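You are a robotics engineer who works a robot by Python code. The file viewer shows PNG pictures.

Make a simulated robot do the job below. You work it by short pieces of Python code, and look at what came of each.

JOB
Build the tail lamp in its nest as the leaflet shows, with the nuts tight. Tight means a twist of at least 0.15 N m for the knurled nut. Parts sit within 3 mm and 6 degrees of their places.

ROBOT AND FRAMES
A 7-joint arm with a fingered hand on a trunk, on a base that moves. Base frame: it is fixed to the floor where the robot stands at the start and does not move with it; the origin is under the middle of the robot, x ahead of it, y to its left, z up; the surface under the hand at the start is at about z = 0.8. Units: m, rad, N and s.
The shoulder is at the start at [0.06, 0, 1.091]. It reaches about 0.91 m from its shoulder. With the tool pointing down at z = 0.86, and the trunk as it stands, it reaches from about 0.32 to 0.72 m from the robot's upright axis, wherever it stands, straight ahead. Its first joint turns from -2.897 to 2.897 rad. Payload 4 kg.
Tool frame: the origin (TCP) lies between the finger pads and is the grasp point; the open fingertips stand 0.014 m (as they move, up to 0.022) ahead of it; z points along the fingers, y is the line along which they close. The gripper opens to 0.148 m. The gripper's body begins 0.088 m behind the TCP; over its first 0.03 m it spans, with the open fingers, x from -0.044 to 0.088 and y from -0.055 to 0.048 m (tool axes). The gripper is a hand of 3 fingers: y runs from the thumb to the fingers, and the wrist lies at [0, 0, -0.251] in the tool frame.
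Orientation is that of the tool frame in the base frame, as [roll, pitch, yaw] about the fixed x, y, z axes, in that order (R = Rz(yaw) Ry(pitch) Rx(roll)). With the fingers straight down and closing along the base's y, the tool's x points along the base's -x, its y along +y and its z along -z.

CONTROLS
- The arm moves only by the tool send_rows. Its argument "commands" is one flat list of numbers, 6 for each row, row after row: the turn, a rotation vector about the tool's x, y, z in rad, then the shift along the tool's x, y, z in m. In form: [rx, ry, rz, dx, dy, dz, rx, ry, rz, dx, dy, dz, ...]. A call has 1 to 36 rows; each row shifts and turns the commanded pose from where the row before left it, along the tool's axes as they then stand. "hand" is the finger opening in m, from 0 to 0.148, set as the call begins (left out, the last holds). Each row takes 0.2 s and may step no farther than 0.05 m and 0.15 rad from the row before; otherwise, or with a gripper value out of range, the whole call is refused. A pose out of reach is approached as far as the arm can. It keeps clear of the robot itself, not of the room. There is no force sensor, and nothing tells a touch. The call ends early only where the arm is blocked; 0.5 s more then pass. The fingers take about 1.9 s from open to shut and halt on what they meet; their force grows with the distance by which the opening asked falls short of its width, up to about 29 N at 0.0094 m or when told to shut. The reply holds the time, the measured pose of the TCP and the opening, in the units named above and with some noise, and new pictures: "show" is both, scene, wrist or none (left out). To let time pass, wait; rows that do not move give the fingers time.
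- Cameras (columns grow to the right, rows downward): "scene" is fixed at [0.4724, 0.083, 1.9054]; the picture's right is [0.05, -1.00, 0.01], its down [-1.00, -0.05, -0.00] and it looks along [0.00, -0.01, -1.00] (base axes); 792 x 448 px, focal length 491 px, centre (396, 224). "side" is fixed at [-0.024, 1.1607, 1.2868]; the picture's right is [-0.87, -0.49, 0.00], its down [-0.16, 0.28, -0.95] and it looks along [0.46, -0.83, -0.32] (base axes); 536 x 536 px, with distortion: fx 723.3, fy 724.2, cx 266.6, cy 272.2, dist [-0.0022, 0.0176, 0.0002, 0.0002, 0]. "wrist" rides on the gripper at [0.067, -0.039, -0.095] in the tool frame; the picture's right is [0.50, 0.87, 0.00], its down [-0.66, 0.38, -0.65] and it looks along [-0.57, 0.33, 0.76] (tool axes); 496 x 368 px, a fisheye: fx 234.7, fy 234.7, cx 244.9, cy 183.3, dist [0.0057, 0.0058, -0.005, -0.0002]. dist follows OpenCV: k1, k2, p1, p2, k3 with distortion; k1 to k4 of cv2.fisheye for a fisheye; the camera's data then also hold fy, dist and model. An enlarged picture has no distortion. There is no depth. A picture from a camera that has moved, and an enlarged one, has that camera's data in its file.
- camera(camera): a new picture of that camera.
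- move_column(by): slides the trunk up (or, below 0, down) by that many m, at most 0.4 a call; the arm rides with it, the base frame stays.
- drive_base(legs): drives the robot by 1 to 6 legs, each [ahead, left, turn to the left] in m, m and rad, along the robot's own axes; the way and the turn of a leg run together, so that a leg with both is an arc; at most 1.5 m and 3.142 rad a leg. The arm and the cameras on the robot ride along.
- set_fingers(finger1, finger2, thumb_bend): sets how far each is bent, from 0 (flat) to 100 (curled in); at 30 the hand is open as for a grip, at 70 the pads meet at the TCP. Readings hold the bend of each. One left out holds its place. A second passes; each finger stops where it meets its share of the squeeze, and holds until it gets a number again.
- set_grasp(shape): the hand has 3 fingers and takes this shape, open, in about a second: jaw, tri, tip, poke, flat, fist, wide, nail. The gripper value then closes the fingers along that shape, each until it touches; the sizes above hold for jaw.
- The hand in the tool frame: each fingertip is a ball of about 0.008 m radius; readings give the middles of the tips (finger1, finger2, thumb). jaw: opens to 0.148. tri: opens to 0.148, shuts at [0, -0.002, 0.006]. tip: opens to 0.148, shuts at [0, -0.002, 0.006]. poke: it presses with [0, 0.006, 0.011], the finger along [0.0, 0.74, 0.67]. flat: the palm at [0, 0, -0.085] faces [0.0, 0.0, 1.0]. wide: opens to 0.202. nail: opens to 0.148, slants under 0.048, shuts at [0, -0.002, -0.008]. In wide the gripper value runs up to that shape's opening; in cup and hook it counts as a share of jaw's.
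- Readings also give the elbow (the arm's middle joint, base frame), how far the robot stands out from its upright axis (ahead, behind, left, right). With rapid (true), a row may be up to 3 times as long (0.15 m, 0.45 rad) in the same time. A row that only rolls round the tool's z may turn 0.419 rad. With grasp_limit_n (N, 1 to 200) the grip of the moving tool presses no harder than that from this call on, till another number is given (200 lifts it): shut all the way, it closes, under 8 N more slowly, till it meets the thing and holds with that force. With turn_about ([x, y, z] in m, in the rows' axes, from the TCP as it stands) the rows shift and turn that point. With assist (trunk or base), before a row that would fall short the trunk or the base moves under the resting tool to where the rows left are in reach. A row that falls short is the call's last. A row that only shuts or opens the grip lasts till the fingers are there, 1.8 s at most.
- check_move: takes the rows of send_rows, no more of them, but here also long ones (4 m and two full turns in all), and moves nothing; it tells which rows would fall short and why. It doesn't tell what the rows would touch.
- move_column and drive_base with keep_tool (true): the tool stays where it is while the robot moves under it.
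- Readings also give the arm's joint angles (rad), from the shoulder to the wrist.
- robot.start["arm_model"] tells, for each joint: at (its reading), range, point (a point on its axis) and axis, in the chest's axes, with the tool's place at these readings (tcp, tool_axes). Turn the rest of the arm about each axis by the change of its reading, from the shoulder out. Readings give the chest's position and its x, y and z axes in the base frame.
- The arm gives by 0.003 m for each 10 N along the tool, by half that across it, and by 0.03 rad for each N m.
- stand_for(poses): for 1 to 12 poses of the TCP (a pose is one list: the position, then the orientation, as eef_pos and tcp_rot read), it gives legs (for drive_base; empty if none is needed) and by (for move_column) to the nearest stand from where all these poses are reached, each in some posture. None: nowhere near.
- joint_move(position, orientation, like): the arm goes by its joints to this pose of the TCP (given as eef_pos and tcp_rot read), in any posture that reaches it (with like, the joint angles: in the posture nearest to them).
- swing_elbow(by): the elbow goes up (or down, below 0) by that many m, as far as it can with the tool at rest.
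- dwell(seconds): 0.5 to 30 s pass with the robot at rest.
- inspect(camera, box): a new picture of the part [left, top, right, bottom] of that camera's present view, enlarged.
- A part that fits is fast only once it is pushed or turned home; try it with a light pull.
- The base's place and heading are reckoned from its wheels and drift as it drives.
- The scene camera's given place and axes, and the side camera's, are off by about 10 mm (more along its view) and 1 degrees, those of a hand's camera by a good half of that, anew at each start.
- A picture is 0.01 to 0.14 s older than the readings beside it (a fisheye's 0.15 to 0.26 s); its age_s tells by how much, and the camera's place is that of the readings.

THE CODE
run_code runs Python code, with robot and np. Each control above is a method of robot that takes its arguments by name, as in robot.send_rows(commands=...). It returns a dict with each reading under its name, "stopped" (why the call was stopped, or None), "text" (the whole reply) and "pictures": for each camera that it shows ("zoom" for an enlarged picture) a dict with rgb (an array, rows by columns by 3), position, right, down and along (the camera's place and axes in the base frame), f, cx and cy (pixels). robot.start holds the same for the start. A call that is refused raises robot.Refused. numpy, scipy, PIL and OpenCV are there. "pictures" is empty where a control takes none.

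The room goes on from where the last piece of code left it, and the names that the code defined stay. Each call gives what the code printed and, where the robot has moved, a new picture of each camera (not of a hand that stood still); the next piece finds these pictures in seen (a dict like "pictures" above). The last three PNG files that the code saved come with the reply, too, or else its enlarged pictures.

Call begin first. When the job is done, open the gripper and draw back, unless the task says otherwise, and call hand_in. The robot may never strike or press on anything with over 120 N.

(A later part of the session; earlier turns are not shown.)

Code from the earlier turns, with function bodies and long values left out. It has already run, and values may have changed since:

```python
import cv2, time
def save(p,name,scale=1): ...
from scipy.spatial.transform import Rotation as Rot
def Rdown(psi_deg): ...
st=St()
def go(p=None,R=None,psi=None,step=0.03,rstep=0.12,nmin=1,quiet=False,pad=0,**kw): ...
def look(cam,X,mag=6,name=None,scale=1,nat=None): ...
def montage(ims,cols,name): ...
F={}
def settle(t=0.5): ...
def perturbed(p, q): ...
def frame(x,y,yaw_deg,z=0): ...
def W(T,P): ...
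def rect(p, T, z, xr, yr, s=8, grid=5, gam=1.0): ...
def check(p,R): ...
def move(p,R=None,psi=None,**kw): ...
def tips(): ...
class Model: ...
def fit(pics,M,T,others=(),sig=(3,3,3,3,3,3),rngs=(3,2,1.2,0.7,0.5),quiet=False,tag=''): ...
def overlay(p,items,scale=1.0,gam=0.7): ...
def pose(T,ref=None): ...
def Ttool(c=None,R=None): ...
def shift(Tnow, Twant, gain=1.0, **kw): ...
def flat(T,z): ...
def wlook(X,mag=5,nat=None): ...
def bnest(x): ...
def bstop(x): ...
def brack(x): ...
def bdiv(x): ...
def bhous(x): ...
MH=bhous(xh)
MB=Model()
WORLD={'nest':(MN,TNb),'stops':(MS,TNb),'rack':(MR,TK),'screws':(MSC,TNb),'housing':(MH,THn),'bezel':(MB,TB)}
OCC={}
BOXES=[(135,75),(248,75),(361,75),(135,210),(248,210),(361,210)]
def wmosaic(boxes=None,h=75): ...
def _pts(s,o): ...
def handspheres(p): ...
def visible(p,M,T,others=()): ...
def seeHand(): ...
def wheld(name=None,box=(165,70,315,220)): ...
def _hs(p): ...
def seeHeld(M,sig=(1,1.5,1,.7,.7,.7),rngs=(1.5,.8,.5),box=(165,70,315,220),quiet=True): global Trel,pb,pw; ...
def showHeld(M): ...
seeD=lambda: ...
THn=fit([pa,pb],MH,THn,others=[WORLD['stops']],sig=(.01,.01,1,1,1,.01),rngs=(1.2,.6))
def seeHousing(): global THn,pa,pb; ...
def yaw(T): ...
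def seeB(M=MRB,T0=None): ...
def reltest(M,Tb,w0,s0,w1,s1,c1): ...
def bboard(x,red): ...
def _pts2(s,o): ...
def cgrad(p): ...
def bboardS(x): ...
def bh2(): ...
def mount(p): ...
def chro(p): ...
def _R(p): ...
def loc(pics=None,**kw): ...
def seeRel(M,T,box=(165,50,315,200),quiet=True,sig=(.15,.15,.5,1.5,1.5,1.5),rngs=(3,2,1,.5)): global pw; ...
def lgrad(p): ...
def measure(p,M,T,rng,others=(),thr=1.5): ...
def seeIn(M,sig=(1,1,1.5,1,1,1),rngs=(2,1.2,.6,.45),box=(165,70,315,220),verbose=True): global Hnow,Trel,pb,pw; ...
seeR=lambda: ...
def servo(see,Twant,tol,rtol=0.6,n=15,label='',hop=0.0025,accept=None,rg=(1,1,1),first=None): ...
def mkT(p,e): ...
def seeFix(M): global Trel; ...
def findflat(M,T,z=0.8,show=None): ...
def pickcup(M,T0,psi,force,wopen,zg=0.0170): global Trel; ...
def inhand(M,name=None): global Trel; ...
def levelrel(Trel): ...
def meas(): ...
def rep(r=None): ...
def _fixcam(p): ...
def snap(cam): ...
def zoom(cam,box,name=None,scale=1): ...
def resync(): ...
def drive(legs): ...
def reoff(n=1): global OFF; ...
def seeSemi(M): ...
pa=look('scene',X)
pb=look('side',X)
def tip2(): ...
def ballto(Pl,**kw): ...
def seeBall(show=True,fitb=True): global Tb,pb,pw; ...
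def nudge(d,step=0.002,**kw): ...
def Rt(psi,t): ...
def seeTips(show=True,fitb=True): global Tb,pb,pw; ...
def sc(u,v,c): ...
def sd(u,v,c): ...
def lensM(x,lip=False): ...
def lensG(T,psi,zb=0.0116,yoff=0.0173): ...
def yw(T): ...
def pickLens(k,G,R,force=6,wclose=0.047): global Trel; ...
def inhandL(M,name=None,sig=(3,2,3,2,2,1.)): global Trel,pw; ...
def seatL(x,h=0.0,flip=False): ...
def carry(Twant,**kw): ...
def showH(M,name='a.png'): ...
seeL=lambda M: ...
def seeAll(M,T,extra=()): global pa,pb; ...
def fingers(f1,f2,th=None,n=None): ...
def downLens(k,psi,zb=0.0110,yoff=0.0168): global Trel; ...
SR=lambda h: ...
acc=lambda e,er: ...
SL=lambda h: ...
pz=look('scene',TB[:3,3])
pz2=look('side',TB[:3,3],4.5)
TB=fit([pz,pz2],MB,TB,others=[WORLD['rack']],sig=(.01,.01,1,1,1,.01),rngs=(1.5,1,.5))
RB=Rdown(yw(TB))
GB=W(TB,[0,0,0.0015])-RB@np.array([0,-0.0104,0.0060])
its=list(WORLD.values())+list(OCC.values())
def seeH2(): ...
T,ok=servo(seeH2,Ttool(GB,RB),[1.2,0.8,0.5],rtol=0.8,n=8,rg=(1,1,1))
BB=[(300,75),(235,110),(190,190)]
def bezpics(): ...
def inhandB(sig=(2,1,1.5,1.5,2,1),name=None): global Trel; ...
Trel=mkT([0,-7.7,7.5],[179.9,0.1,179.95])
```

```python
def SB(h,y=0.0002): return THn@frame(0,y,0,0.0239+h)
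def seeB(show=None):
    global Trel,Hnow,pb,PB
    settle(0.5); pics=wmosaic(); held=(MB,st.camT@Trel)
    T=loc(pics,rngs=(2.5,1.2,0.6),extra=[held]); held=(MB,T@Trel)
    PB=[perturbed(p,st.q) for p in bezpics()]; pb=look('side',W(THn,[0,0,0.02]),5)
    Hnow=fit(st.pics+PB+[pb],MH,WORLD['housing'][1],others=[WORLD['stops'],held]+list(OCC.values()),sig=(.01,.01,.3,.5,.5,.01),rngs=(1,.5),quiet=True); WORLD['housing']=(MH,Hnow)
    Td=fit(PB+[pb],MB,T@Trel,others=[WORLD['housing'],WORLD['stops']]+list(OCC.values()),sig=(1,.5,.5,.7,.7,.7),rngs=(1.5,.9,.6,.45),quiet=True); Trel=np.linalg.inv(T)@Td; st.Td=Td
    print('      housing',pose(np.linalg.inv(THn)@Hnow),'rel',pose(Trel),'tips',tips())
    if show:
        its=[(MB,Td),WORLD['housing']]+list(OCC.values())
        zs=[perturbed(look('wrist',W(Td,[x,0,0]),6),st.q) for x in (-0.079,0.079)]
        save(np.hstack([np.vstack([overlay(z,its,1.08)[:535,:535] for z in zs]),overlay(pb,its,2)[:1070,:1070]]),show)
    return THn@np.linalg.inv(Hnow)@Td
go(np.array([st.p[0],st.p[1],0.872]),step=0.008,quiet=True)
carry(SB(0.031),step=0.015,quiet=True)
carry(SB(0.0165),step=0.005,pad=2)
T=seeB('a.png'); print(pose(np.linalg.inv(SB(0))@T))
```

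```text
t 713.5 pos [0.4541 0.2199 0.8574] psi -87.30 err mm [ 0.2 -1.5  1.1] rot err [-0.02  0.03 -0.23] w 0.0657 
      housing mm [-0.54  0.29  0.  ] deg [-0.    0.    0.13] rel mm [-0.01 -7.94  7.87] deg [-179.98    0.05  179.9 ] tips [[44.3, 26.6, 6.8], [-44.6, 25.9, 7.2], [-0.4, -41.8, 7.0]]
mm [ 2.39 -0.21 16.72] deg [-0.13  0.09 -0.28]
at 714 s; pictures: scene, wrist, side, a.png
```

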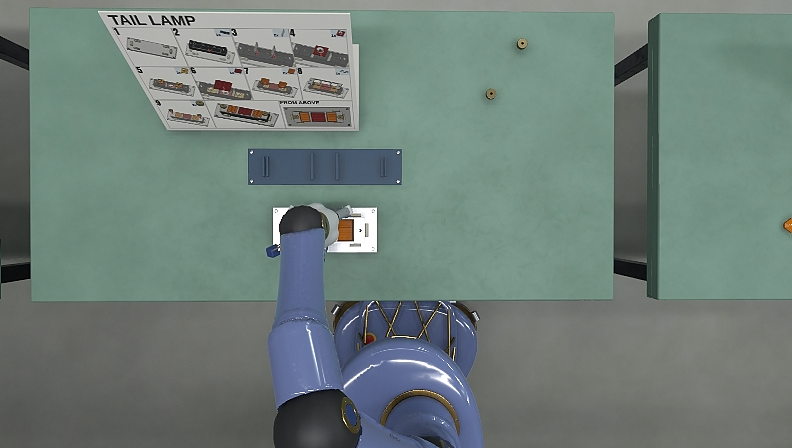

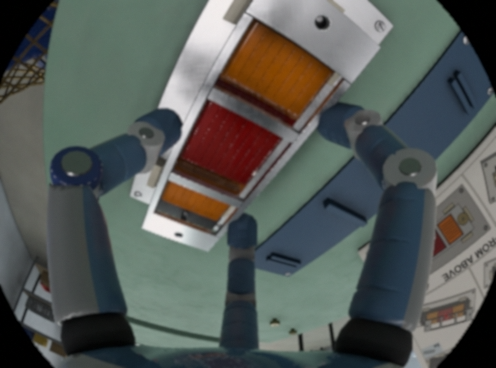

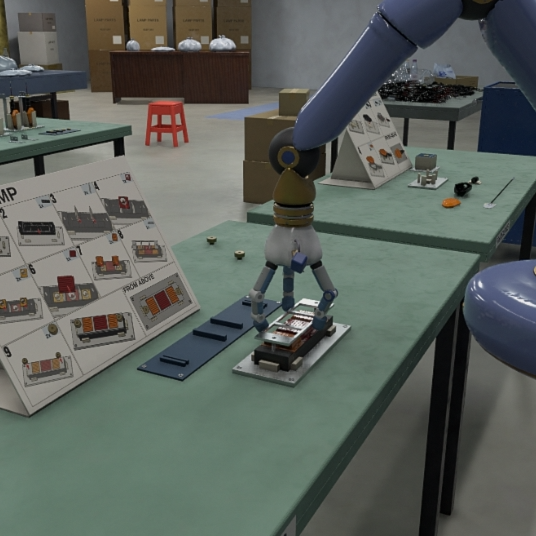

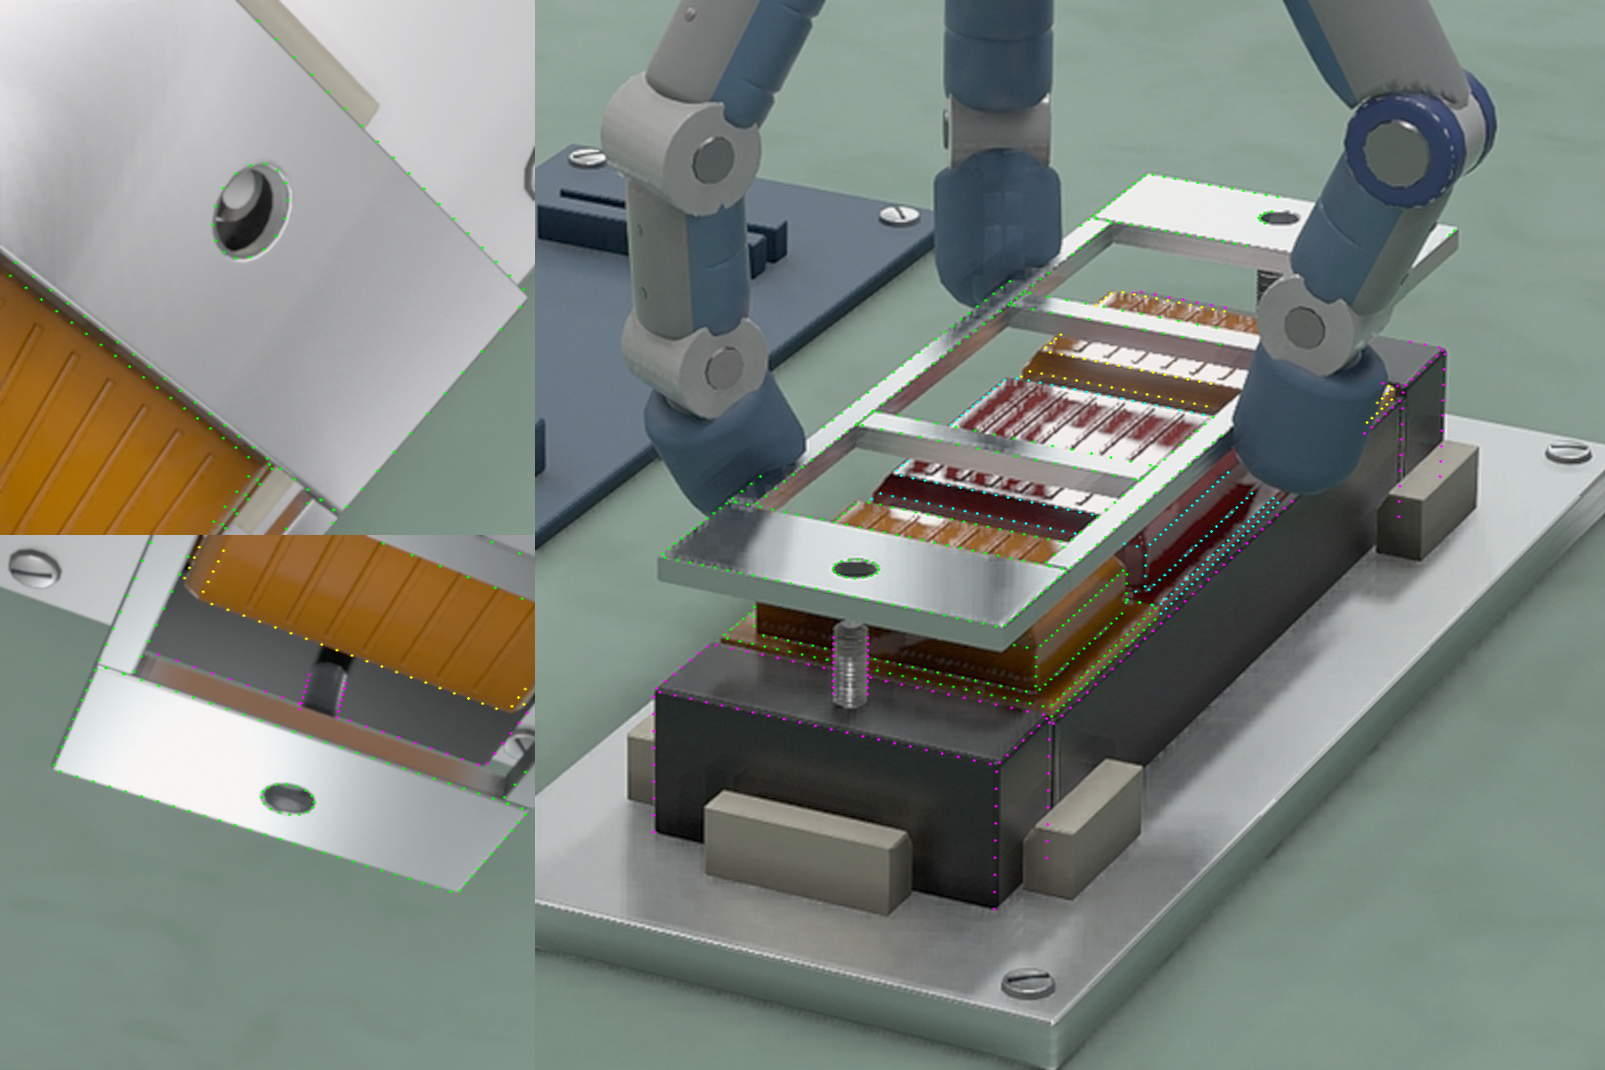

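```python
WORLD['housing']=(MH,THn)
MST=Model(); MST.circle(0,0,0,1.6,n=16)
def seeB(show=None):
    global Trel,pb,PB,zs
    settle(0.5); pics=wmosaic(); held=(MB,st.camT@Trel)
    T=loc(pics,rngs=(2.5,1.2,0.6),extra=[held]); held=(MB,T@Trel)
    PB=[perturbed(p,st.q) for p in bezpics()]; pb=look('side',W(THn,[0,0,0.02]),5)
    Td=fit(PB+[pb],MB,T@Trel,others=[WORLD['housing'],WORLD['stops']]+list(OCC.values()),sig=(1,.5,.5,.7,.7,.7),rngs=(1.5,.9,.6,.45),quiet=True); Trel=np.linalg.inv(T)@Td; st.Td=Td
    print('      rel',pose(Trel),'tips',tips())
    zs=[perturbed(look('wrist',W(Td,[x,0,0]),6),st.q) for x in (-0.079,0.079)]
    if show:
        its=[(MB,Td),WORLD['housing']]+list(OCC.values())
        a=rect(zs[0],THn,0.0366,(-87,-71),(-8,8),33,grid=1,gam=0.8)
        save(np.hstack([np.vstack([cv2.resize(a,(535,535)),overlay(zs[1],its,1.08)[:535,:535]]),overlay(pb,its,2)[:1070,:1070]]),show)
    return Td
T=st.Td; shift(T,SB(0.0146),step=0.002,pad=2)
T,ok=servo(seeB,SB(0.0146),[0.35,0.35,0.9],n=8,accept=lambda e,er: abs(e[0])<0.4 and abs(e[1])+abs(er[2])*1.38<0.5 and abs(e[2])<1 and abs(er[0])<1 and abs(er[1])<0.4)
T=seeB('a.png'); print(pose(np.linalg.inv(SB(0))@T))
```

```text
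rel mm [-0.02 -7.95  7.98] deg [-179.98    0.07  179.89] tips [[44.3, 26.6, 6.8], [-44.6, 25.9, 7.2], [-0.4, -41.8, 7.0]]
 0 e mm [-0.19  0.24  0.5 ] deg [-0.15  0.06  0.35] 
      rel mm [-0.02 -7.91  8.03] deg [-179.99    0.08  179.88] tips [[44.3, 26.6, 6.8], [-44.6, 25.9, 7.2], [-0.4, -41.8, 7.0]]
 1 e mm [ 0.28 -0.65 -0.49] deg [-0.21  0.02 -0.12] 
      rel mm [-0.04 -7.92  8.03] deg [-179.98    0.07  179.87] tips [[44.3, 26.6, 6.8], [-44.6, 25.9, 7.2], [-0.4, -41.8, 7.0]]
 2 e mm [-0.28 -0.22  0.27] deg [-0.16  0.04 -0.13] OK
      rel mm [-0.04 -7.92  8.02] deg [-179.97    0.07  179.87] tips [[44.3, 26.6, 6.8], [-44.6, 25.9, 7.2], [-0.4, -41.8, 7.0]]
mm [-0.27 -0.23 14.85] deg [-0.16  0.04 -0.13]
at 720 s; pictures: scene, wrist, side, a.png
```

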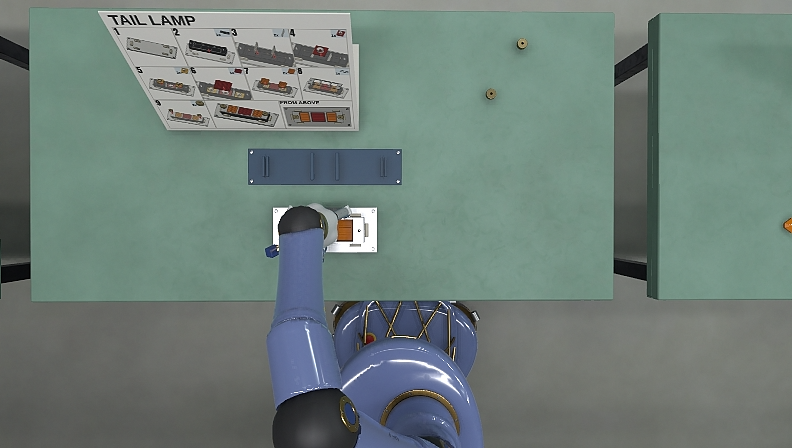

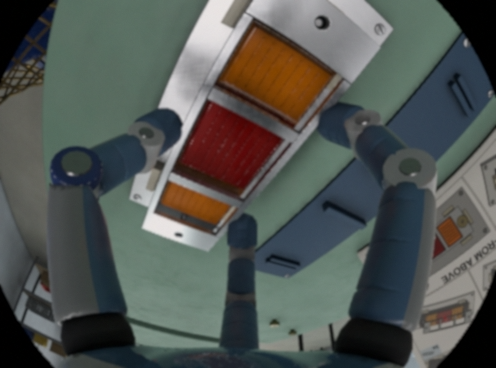

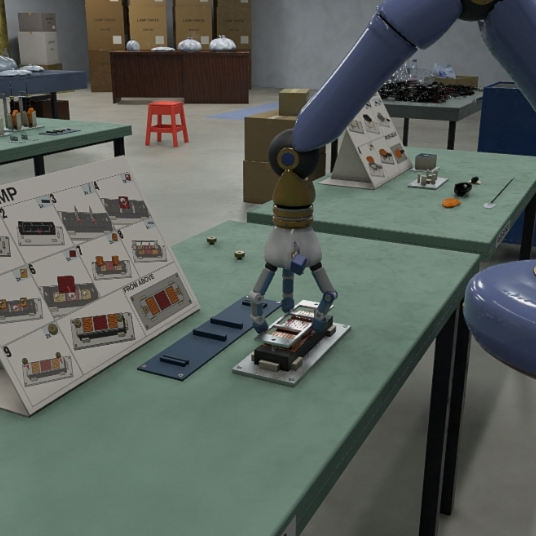

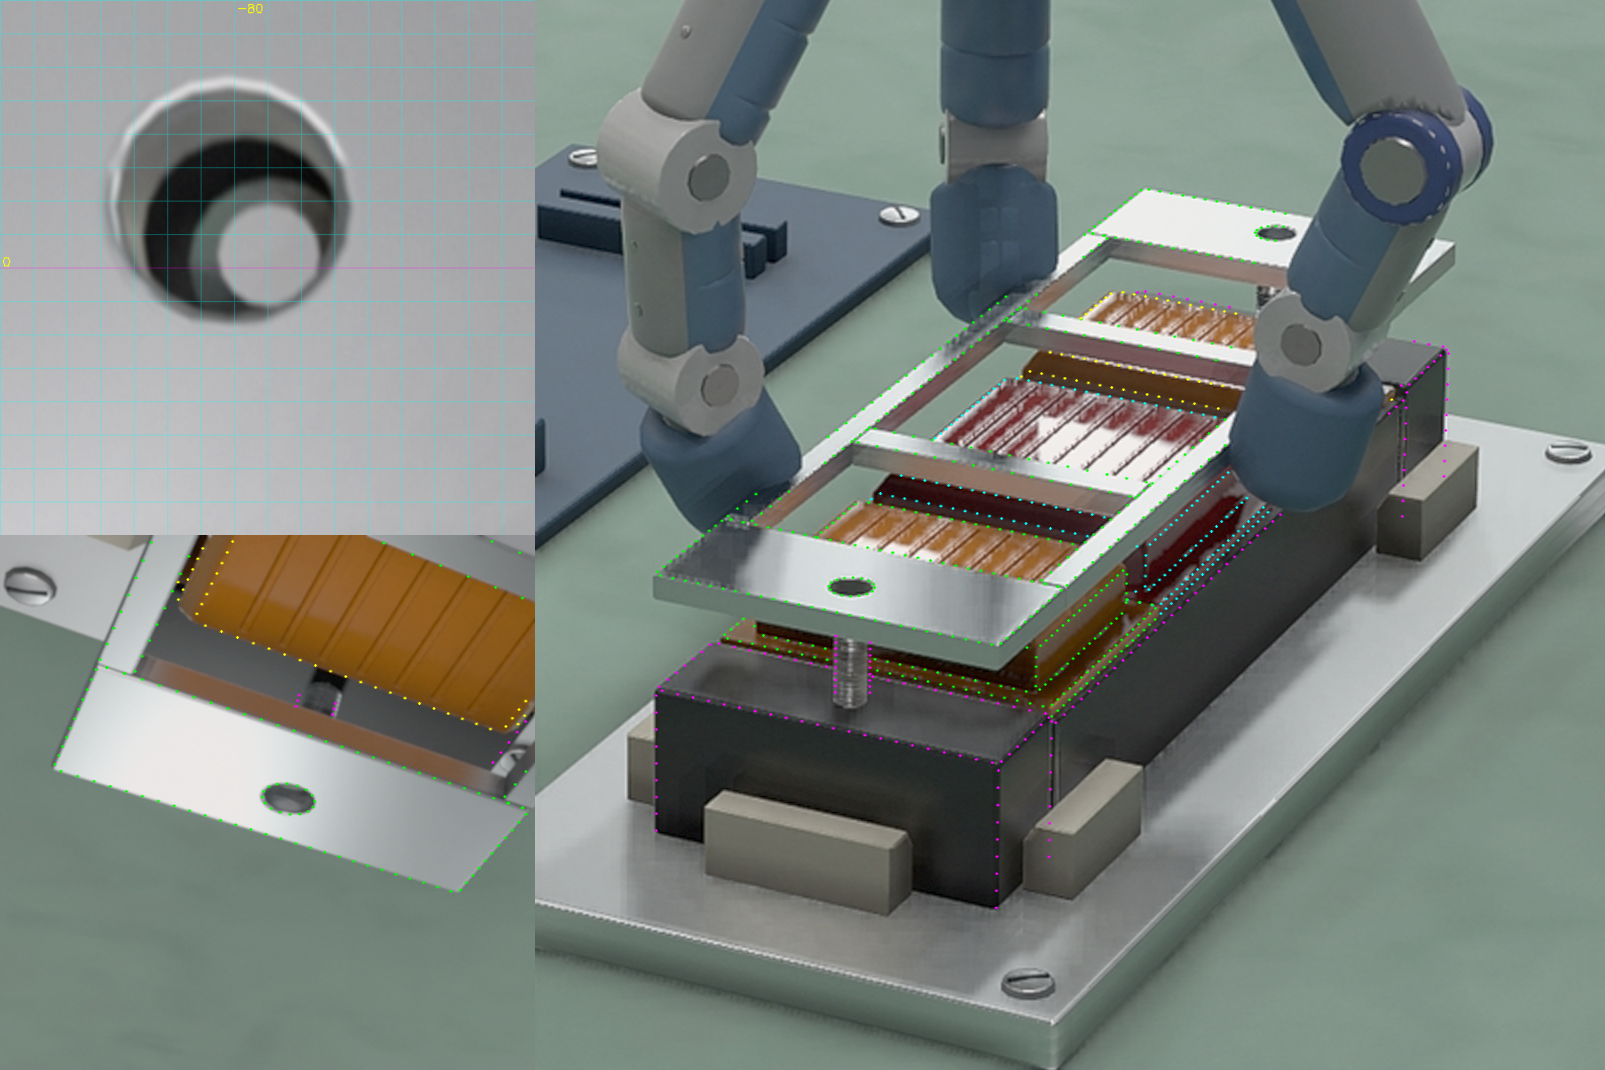

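```python
shift(T,SB(0.0135,0.0004)@frame(0,0,0.05,0),step=0.001,pad=1)
nudge((0,0,-5.0),step=0.001)
T=seeB('a.png'); print(pose(np.linalg.inv(SB(0,0.0004))@T))
```

```text
rel mm [-0.06 -8.07  7.84] deg [-179.96    0.11 -179.89] tips [[44.3, 26.6, 6.8], [-44.6, 25.9, 7.2], [-0.4, -41.8, 7.0]]
mm [-0.66  0.65  7.89] deg [ 0.41 -0.02  0.1 ]
at 722 s; pictures: scene, wrist, side, a.png
```

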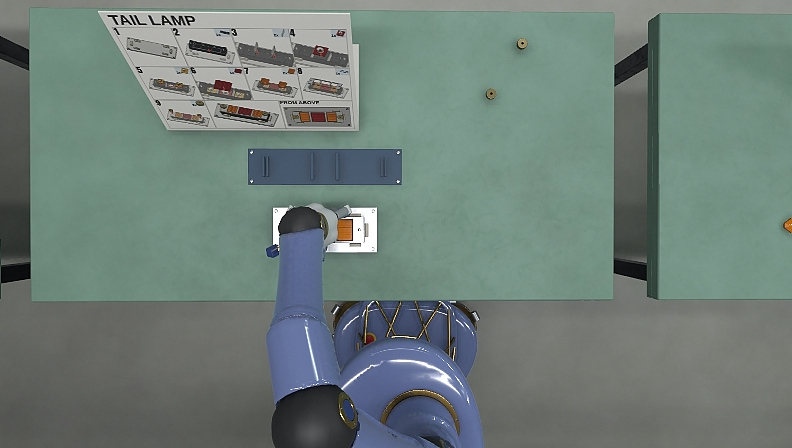

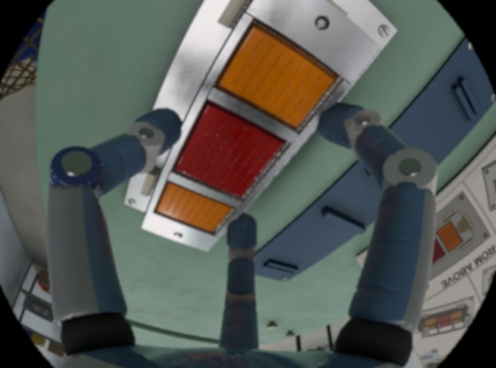

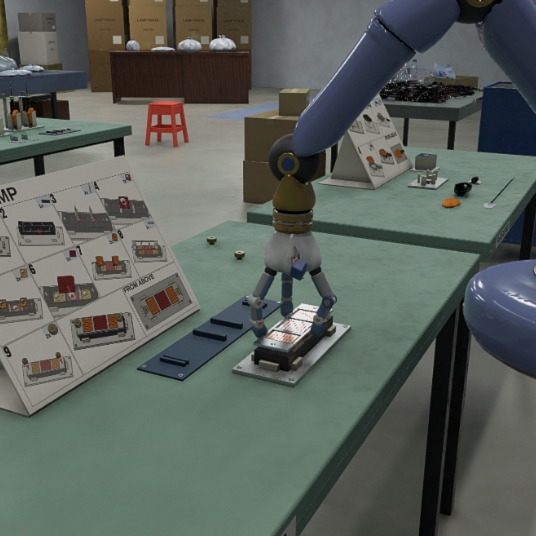

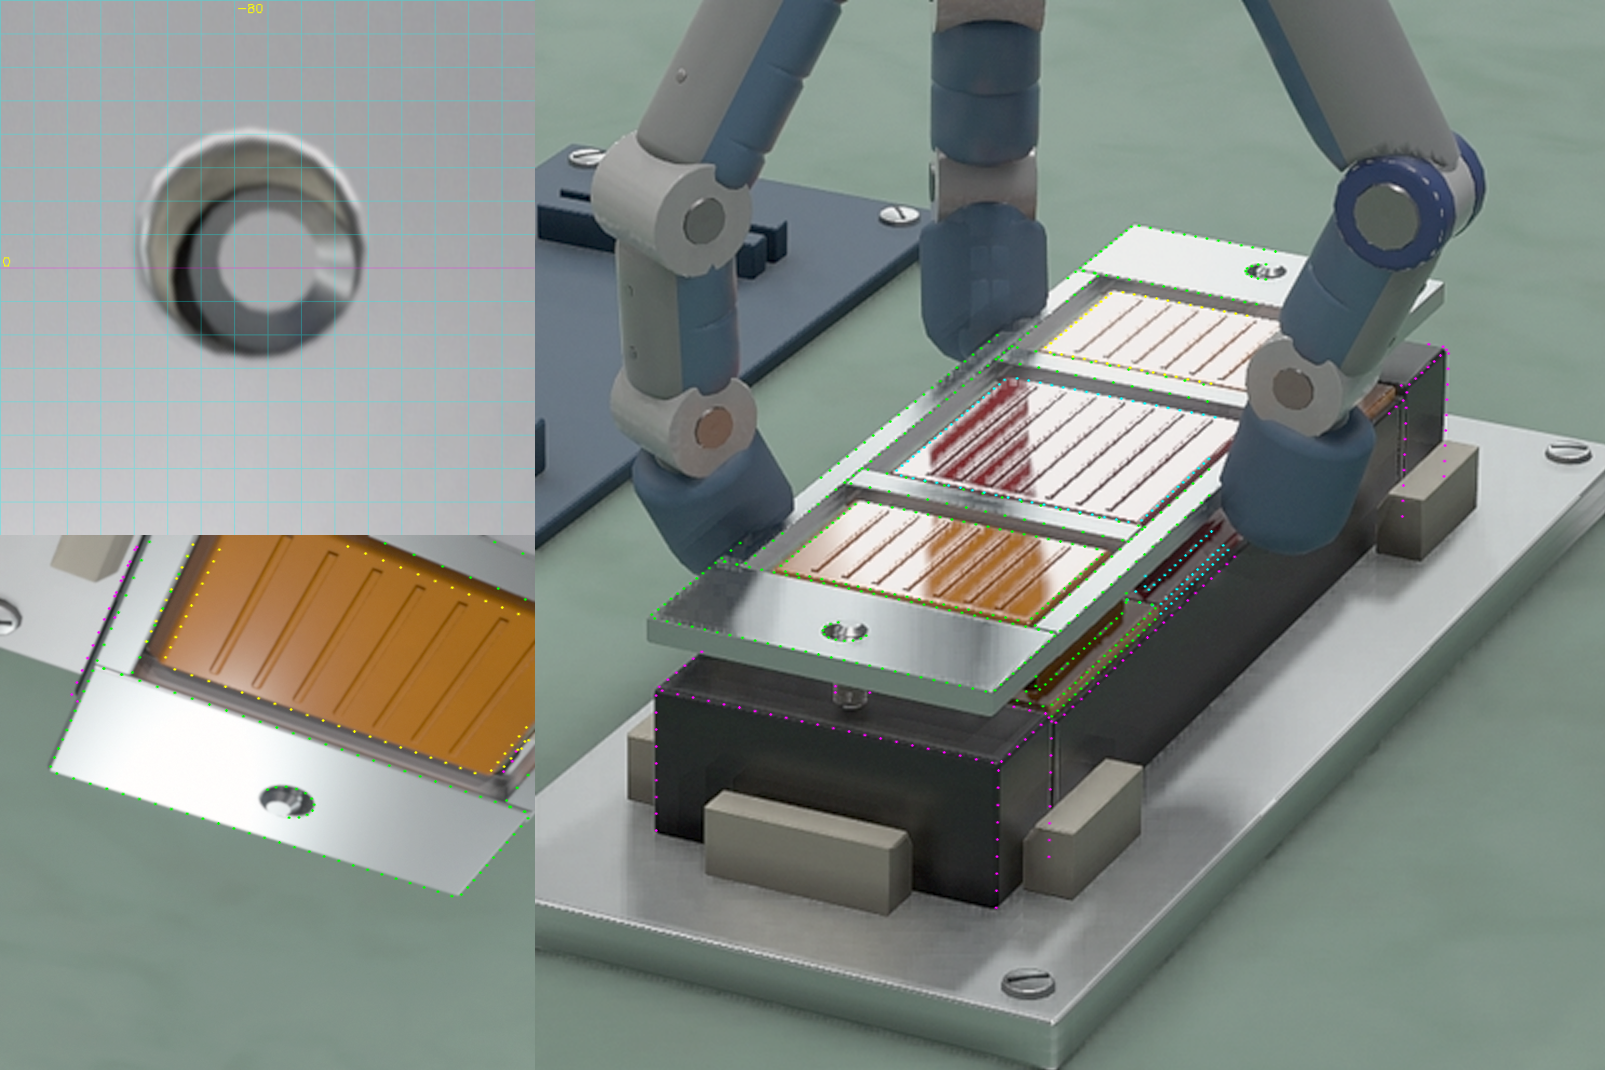

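```python
nudge((0.55,-0.6,-1.0),step=0.001)
nudge((0,0,-5.8),step=0.001)
T=seeB('a.png'); print(pose(np.linalg.inv(SB(0,0.0004))@T))
```

```text
rel mm [-0.11 -8.07  7.72] deg [-179.77   -0.01 -179.93] tips [[44.3, 26.6, 6.8], [-44.6, 25.9, 7.2], [-0.4, -41.8, 7.0]]
mm [-0.36 -0.11  1.5 ] deg [0.68 0.1  0.16]
at 726 s; pictures: scene, wrist, side, a.png
```

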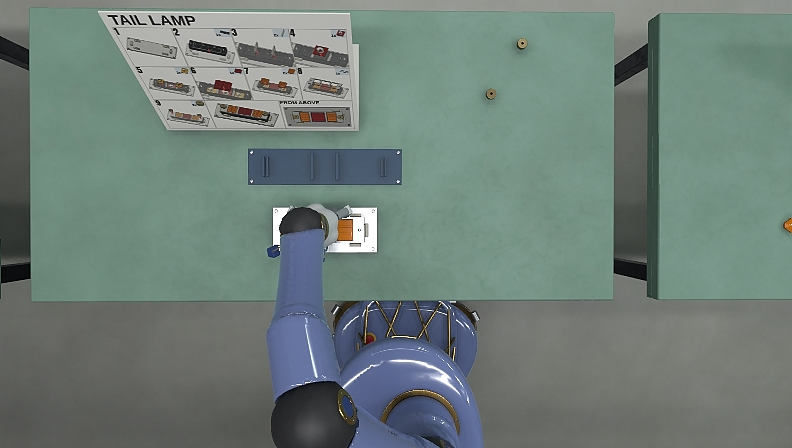

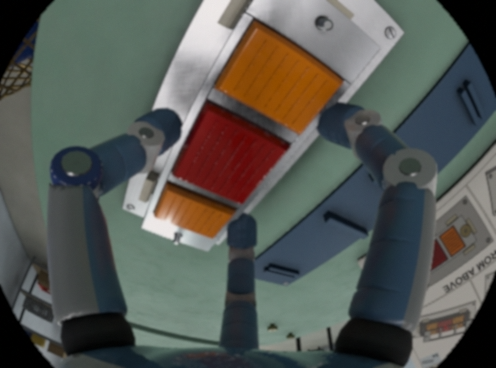

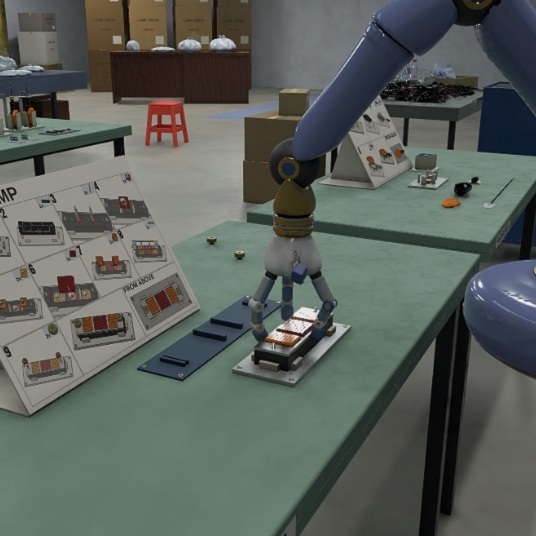

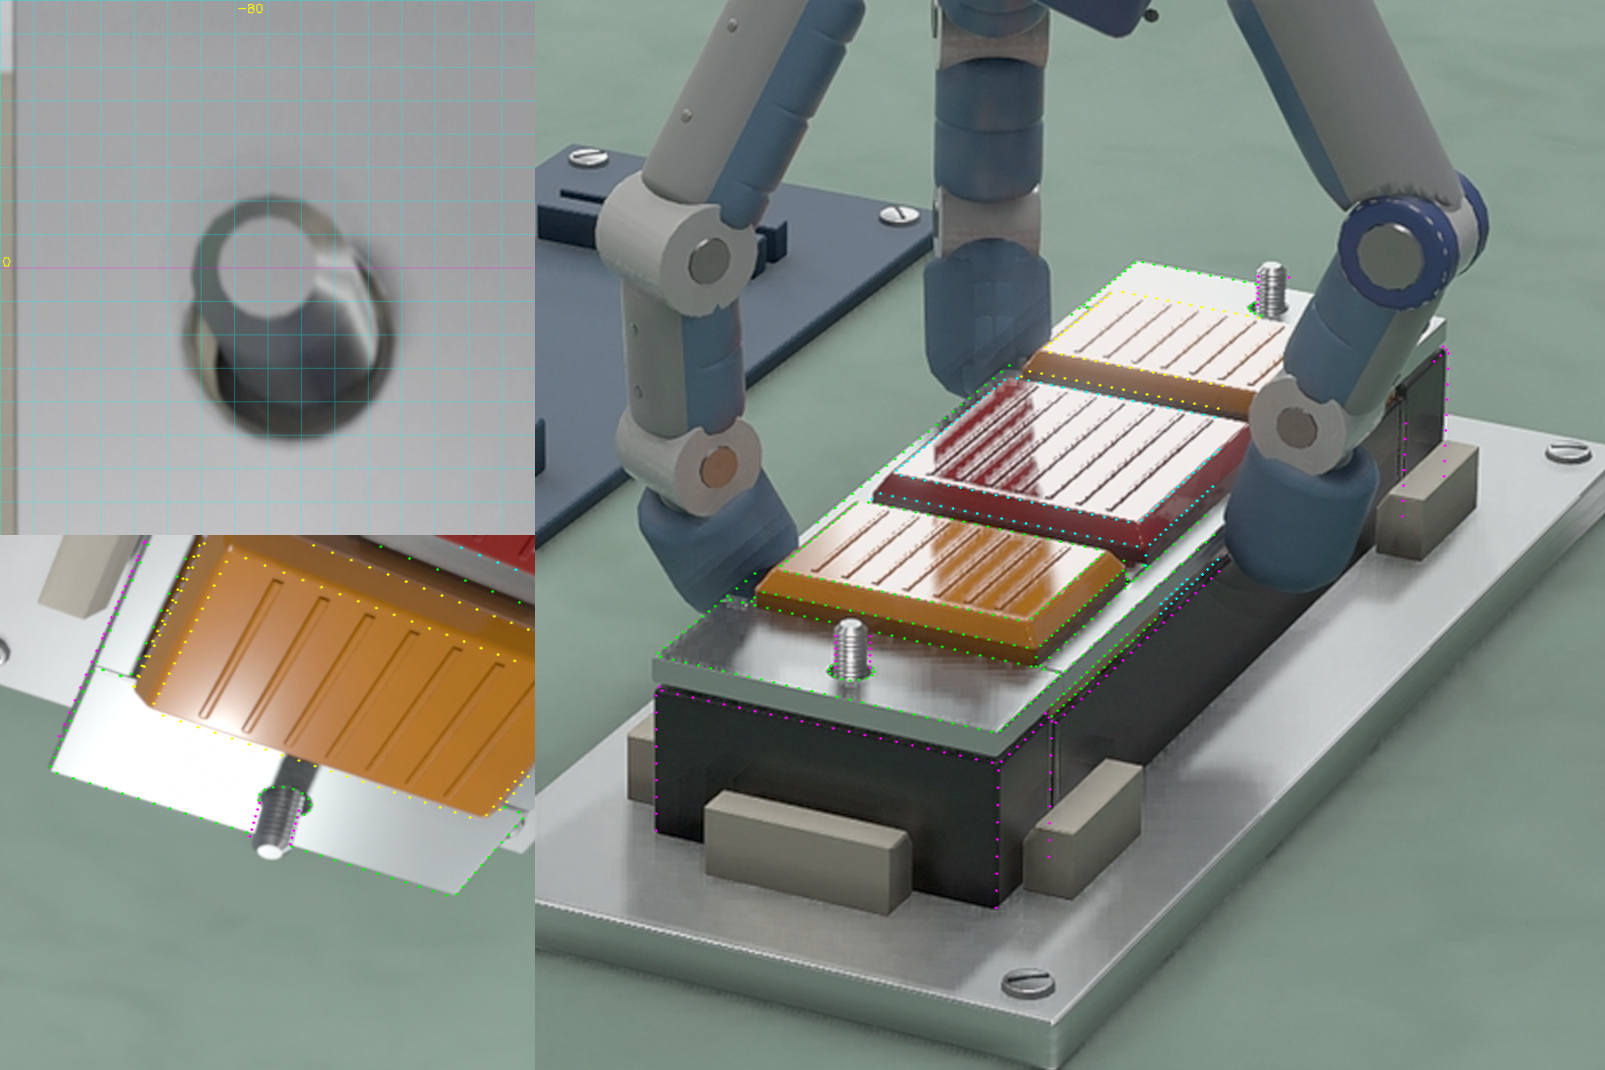

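```python
nudge((0.2,0,-1.3),step=0.001)
fingers(42,42,44); settle(0.7); print(tips())
assert st.r['fingertips'][2][1]<-0.05 and st.r['fingertips'][0][0]>0.047
go(st.p+[0,0,0.035],step=0.006,pad=1,quiet=True)
go(st.p+[0,0,0.04],quiet=True,grasp_limit_n=20)
move(np.array([0.50,-0.02,0.93]),psi=-90,quiet=True,hand=0.05); settle()
OCC['bezel']=(MB,SB(0.0001))
seeHousing()
TBz=fit([pa,pb],MB,SB(0.0001),others=[WORLD['housing']]+[OCC[k] for k in ('redlens','lensR','lensL')],sig=(2,1,1,1,1,1),rngs=(2,1.2,.6,.45)); print(pose(np.linalg.inv(THn)@TBz))
OCC['bezel']=(MB,TBz)
save(rect(pa,THn,0.0275,(-100,100),(-40,40),7,gam=1.2,grid=0),'a.png'); save(pb,'b.png',2)
PN={k:(look('scene',list(F[k][:2])+[0.81]),look('side',list(F[k][:2])+[0.81])) for k in ('n1','n2')}
montage([cv2.resize(PN[k][0]['rgb'][164:284,336:456],(480,480),interpolation=cv2.INTER_CUBIC) for k in PN]+[cv2.resize(PN[k][1]['rgb'][208:328,208:328],(480,480),interpolation=cv2.INTER_CUBIC) for k in PN],4,'c.png')
```

```text
fingers [42.0, 42.0, 44.0] [[50.5, 30.0, 6.0], [-52.0, 29.5, 5.8], [-0.3, -56.1, 6.2]]
[[50.5, 30.0, 6.0], [-52.0, 29.5, 5.8], [-0.3, -56.1, 6.2]]
housing mm [-0.33 -0.27 -0.  ] deg [0.   0.   0.37]
 fit n 672 med 0.13 d deg [ 0.39 -0.03 -0.06] mm [0.5  0.03 0.4 ] sd [0.07 0.02 0.02] [0.03 0.02 0.03]
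mm [ 0.5   0.23 24.4 ] deg [ 0.39 -0.03 -0.06]
at 734 s; pictures: scene, wrist, side, a.png, b.png, c.png
```

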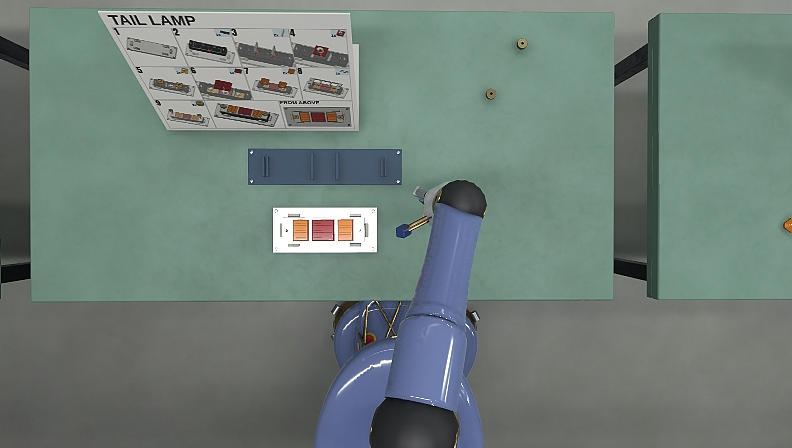

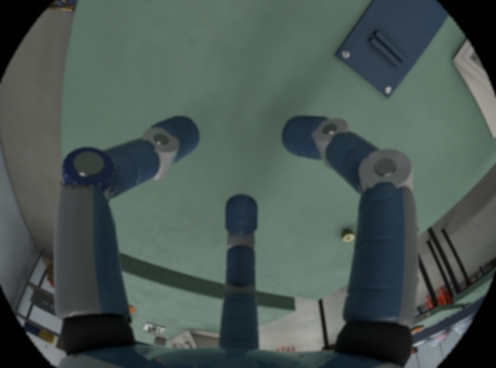

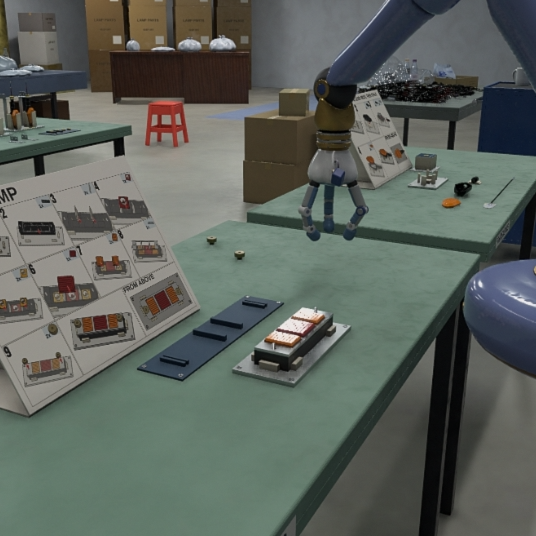

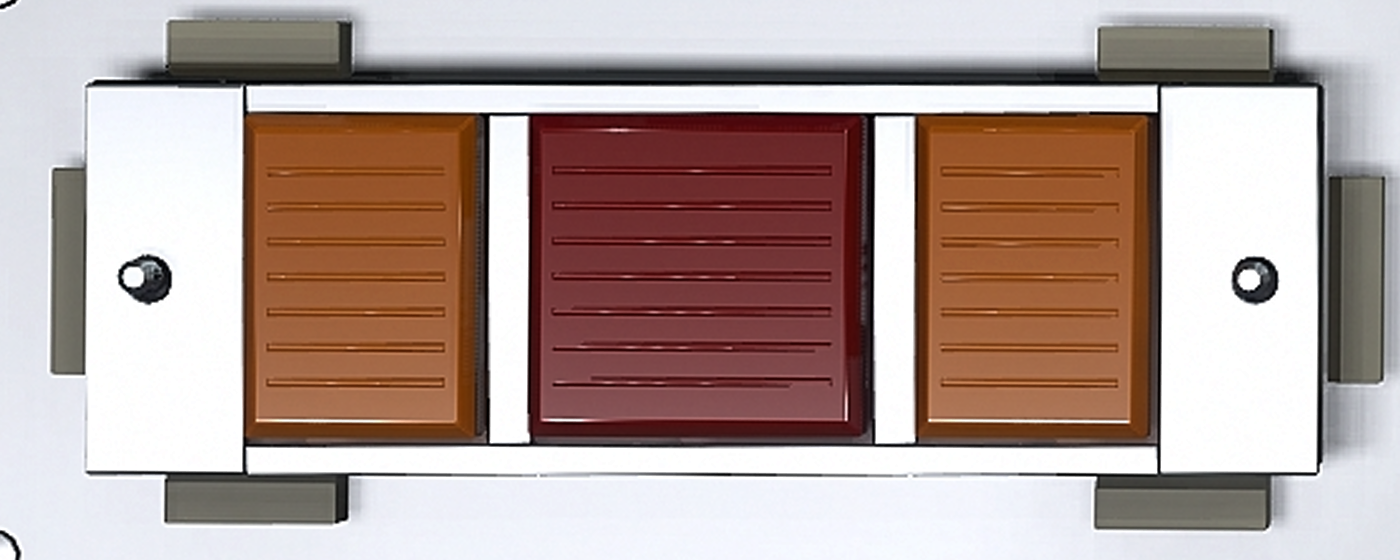

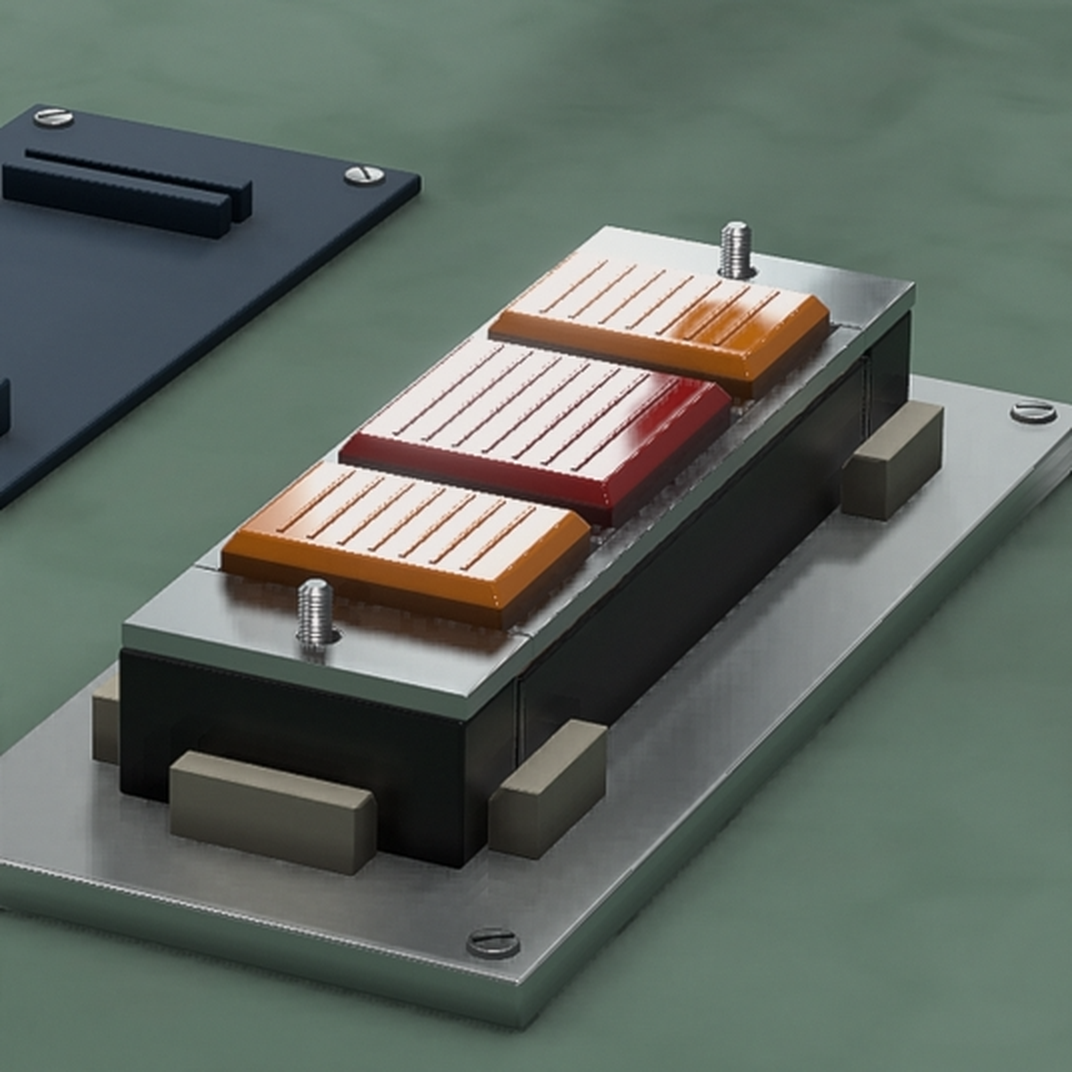

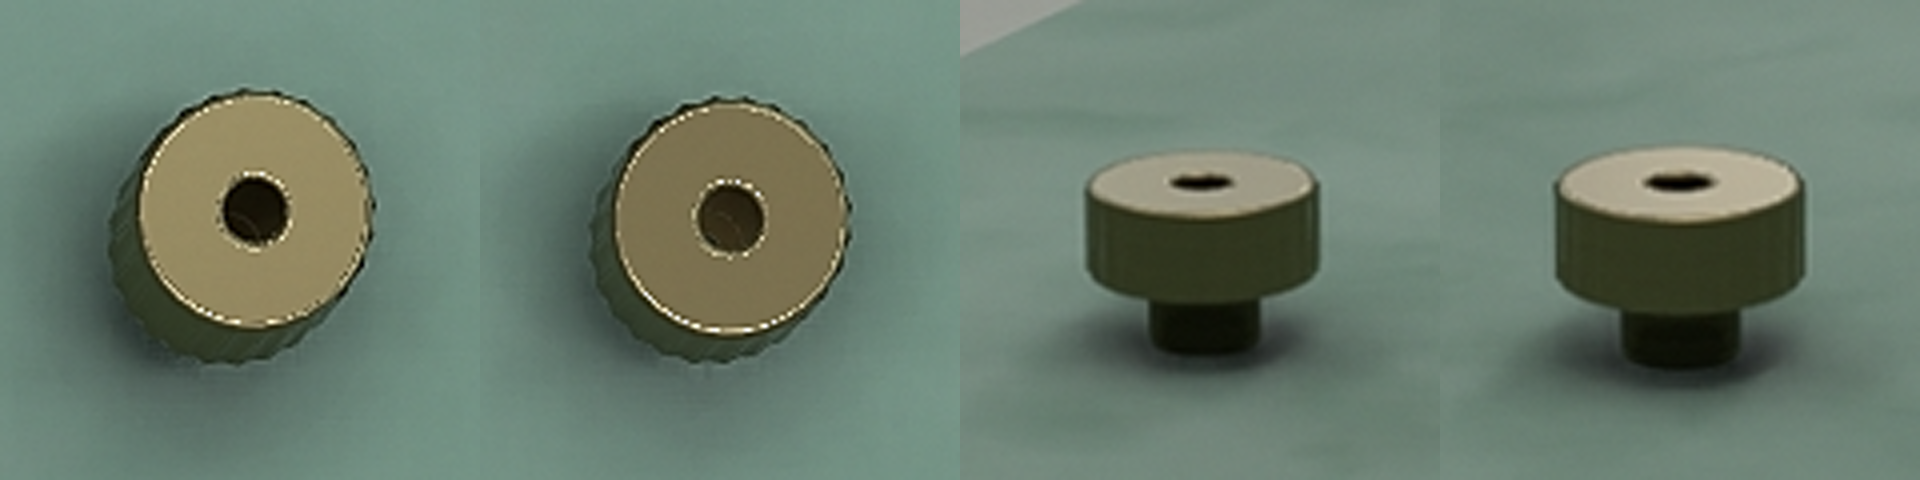

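```python
def eul(R): return Rot.from_matrix(R).as_euler('xyz').tolist()
for k in ('n1','n2'):
    r=robot.stand_for(poses=[[F[k][0],F[k][1],0.818]+eul(Rdown(-90))]); print(k,r['text'])
print(robot.start['arm_model'])
print(check(np.array([0.22,-0.42,0.90]),Rdown(-200)))
```

```text
n1 legs: [[0.3, -0.075, 0.0]]
by: 0.0
n2 legs: [[0.225, -0.075, 0.0]]
by: 0.0
{'at': [0.30927, -0.16965, -0.18867, 2.082, -0.03368, 1.22627, -2.05478], 'range': [[-2.86234, 2.86234], [-1.46608, 2.05949], [-2.56563, 2.56563], [0.03491, 2.56563], [-2.86234, 2.86234], [-2.00713, 2.00713], [-3.00197, 3.00197]], 'point': [[0.06, 0.0, -0.1617], [0.06, 0.0, 0.0002], [0.0438, 0.0051, 0.0997], [0.0375, 0.0, 0.338], [0.134, -0.0522, 0.3374], [0.3173, -0.1485, 0.2632], [0.3173, -0.1485, 0.1932]], 'axis': [[0.0, 0.0, -1.0], [0.3044, 0.9525, 0.0], [-0.1608, 0.0514, 0.9856], [0.475, 0.8794, 0.0317], [0.8332, -0.4379, -0.3377], [0.4652, 0.8852, -0.0001], [0.0, -0.0001, -1.0]], 'slides': [False, False, False, False, False, False, False], 'tcp': [0.3173, -0.1485, 0.0125], 'tool_axes': [[-1.0, -0.0001, 0.0], [-0.0001, 1.0, -0.0001], [0.0, -0.0001, -1.0]]}
every row is in reach
fingertips at the last pose, as now bent (base frame): [[0.24, -0.446, 0.896], [0.188, -0.427, 0.896], [0.231, -0.39, 0.896]]
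at 734 s; pictures: scene, wrist, side
```

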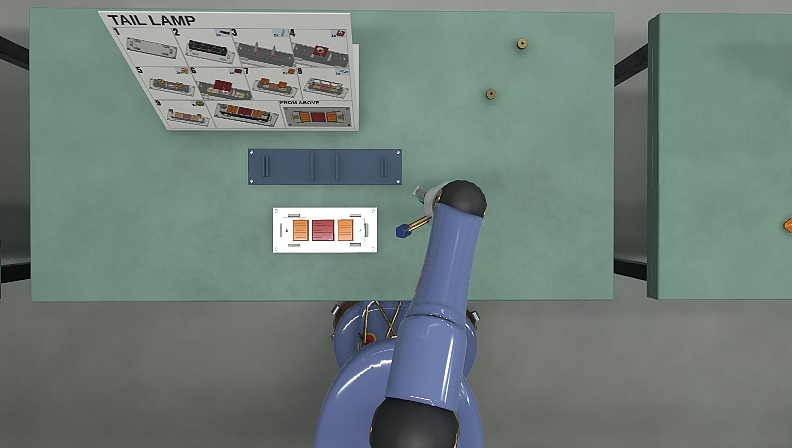

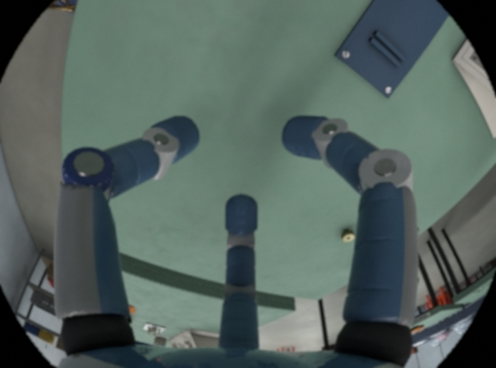

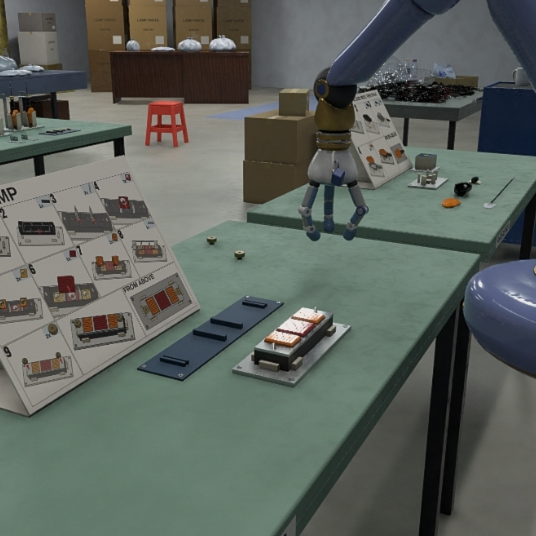

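```python
move(np.array([0.42,-0.28,0.92]),psi=-190,quiet=True,hand=0.12)
move(np.array([0.30,-0.36,0.88]),psi=-275); settle()
pp=zoom('wrist',[130,150,400,368]); save(pp,'a.png',2)
print(st.r['text'])
```

```text
t 741.0 pos [ 0.3    -0.3618  0.8809] psi 85.12 err mm [ 0.  -1.8  0.9] rot err [-0.17  0.05  0.12] w 0.1192 
t: 741.5
eef_pos: [0.3001, -0.3618, 0.881]
tcp_rot: [3.141, -0.003, -1.656]
gripper_width: 0.1192
shape: jaw
bend: [38.0, 38.0, 38.0]
fingertips: [[0.059, 0.0338, 0.0064], [-0.059, 0.0336, 0.0055], [0.0005, -0.0684, 0.0064]]
joint angles: [0.166, 0.892, -1.117, 1.932, 0.983, 0.995, 1.468]
elbow: [0.3225, -0.0793, 1.2917]
trunk travel left (down, up): [-0.526, 0.064]
robot x, y, heading: [-0.0001, 0.0057, -0.002]
stands out: [0.396, 0.285, 0.325, 0.459]
chest position: [0.0004, 0.0009, 1.0906]
chest axes: [[1.0, 0.0002, -0.0001], [-0.0002, 1.0, 0.0], [0.0001, 0.0, 1.0]]
at 742 s; pictures: scene, wrist, side, a.png
```

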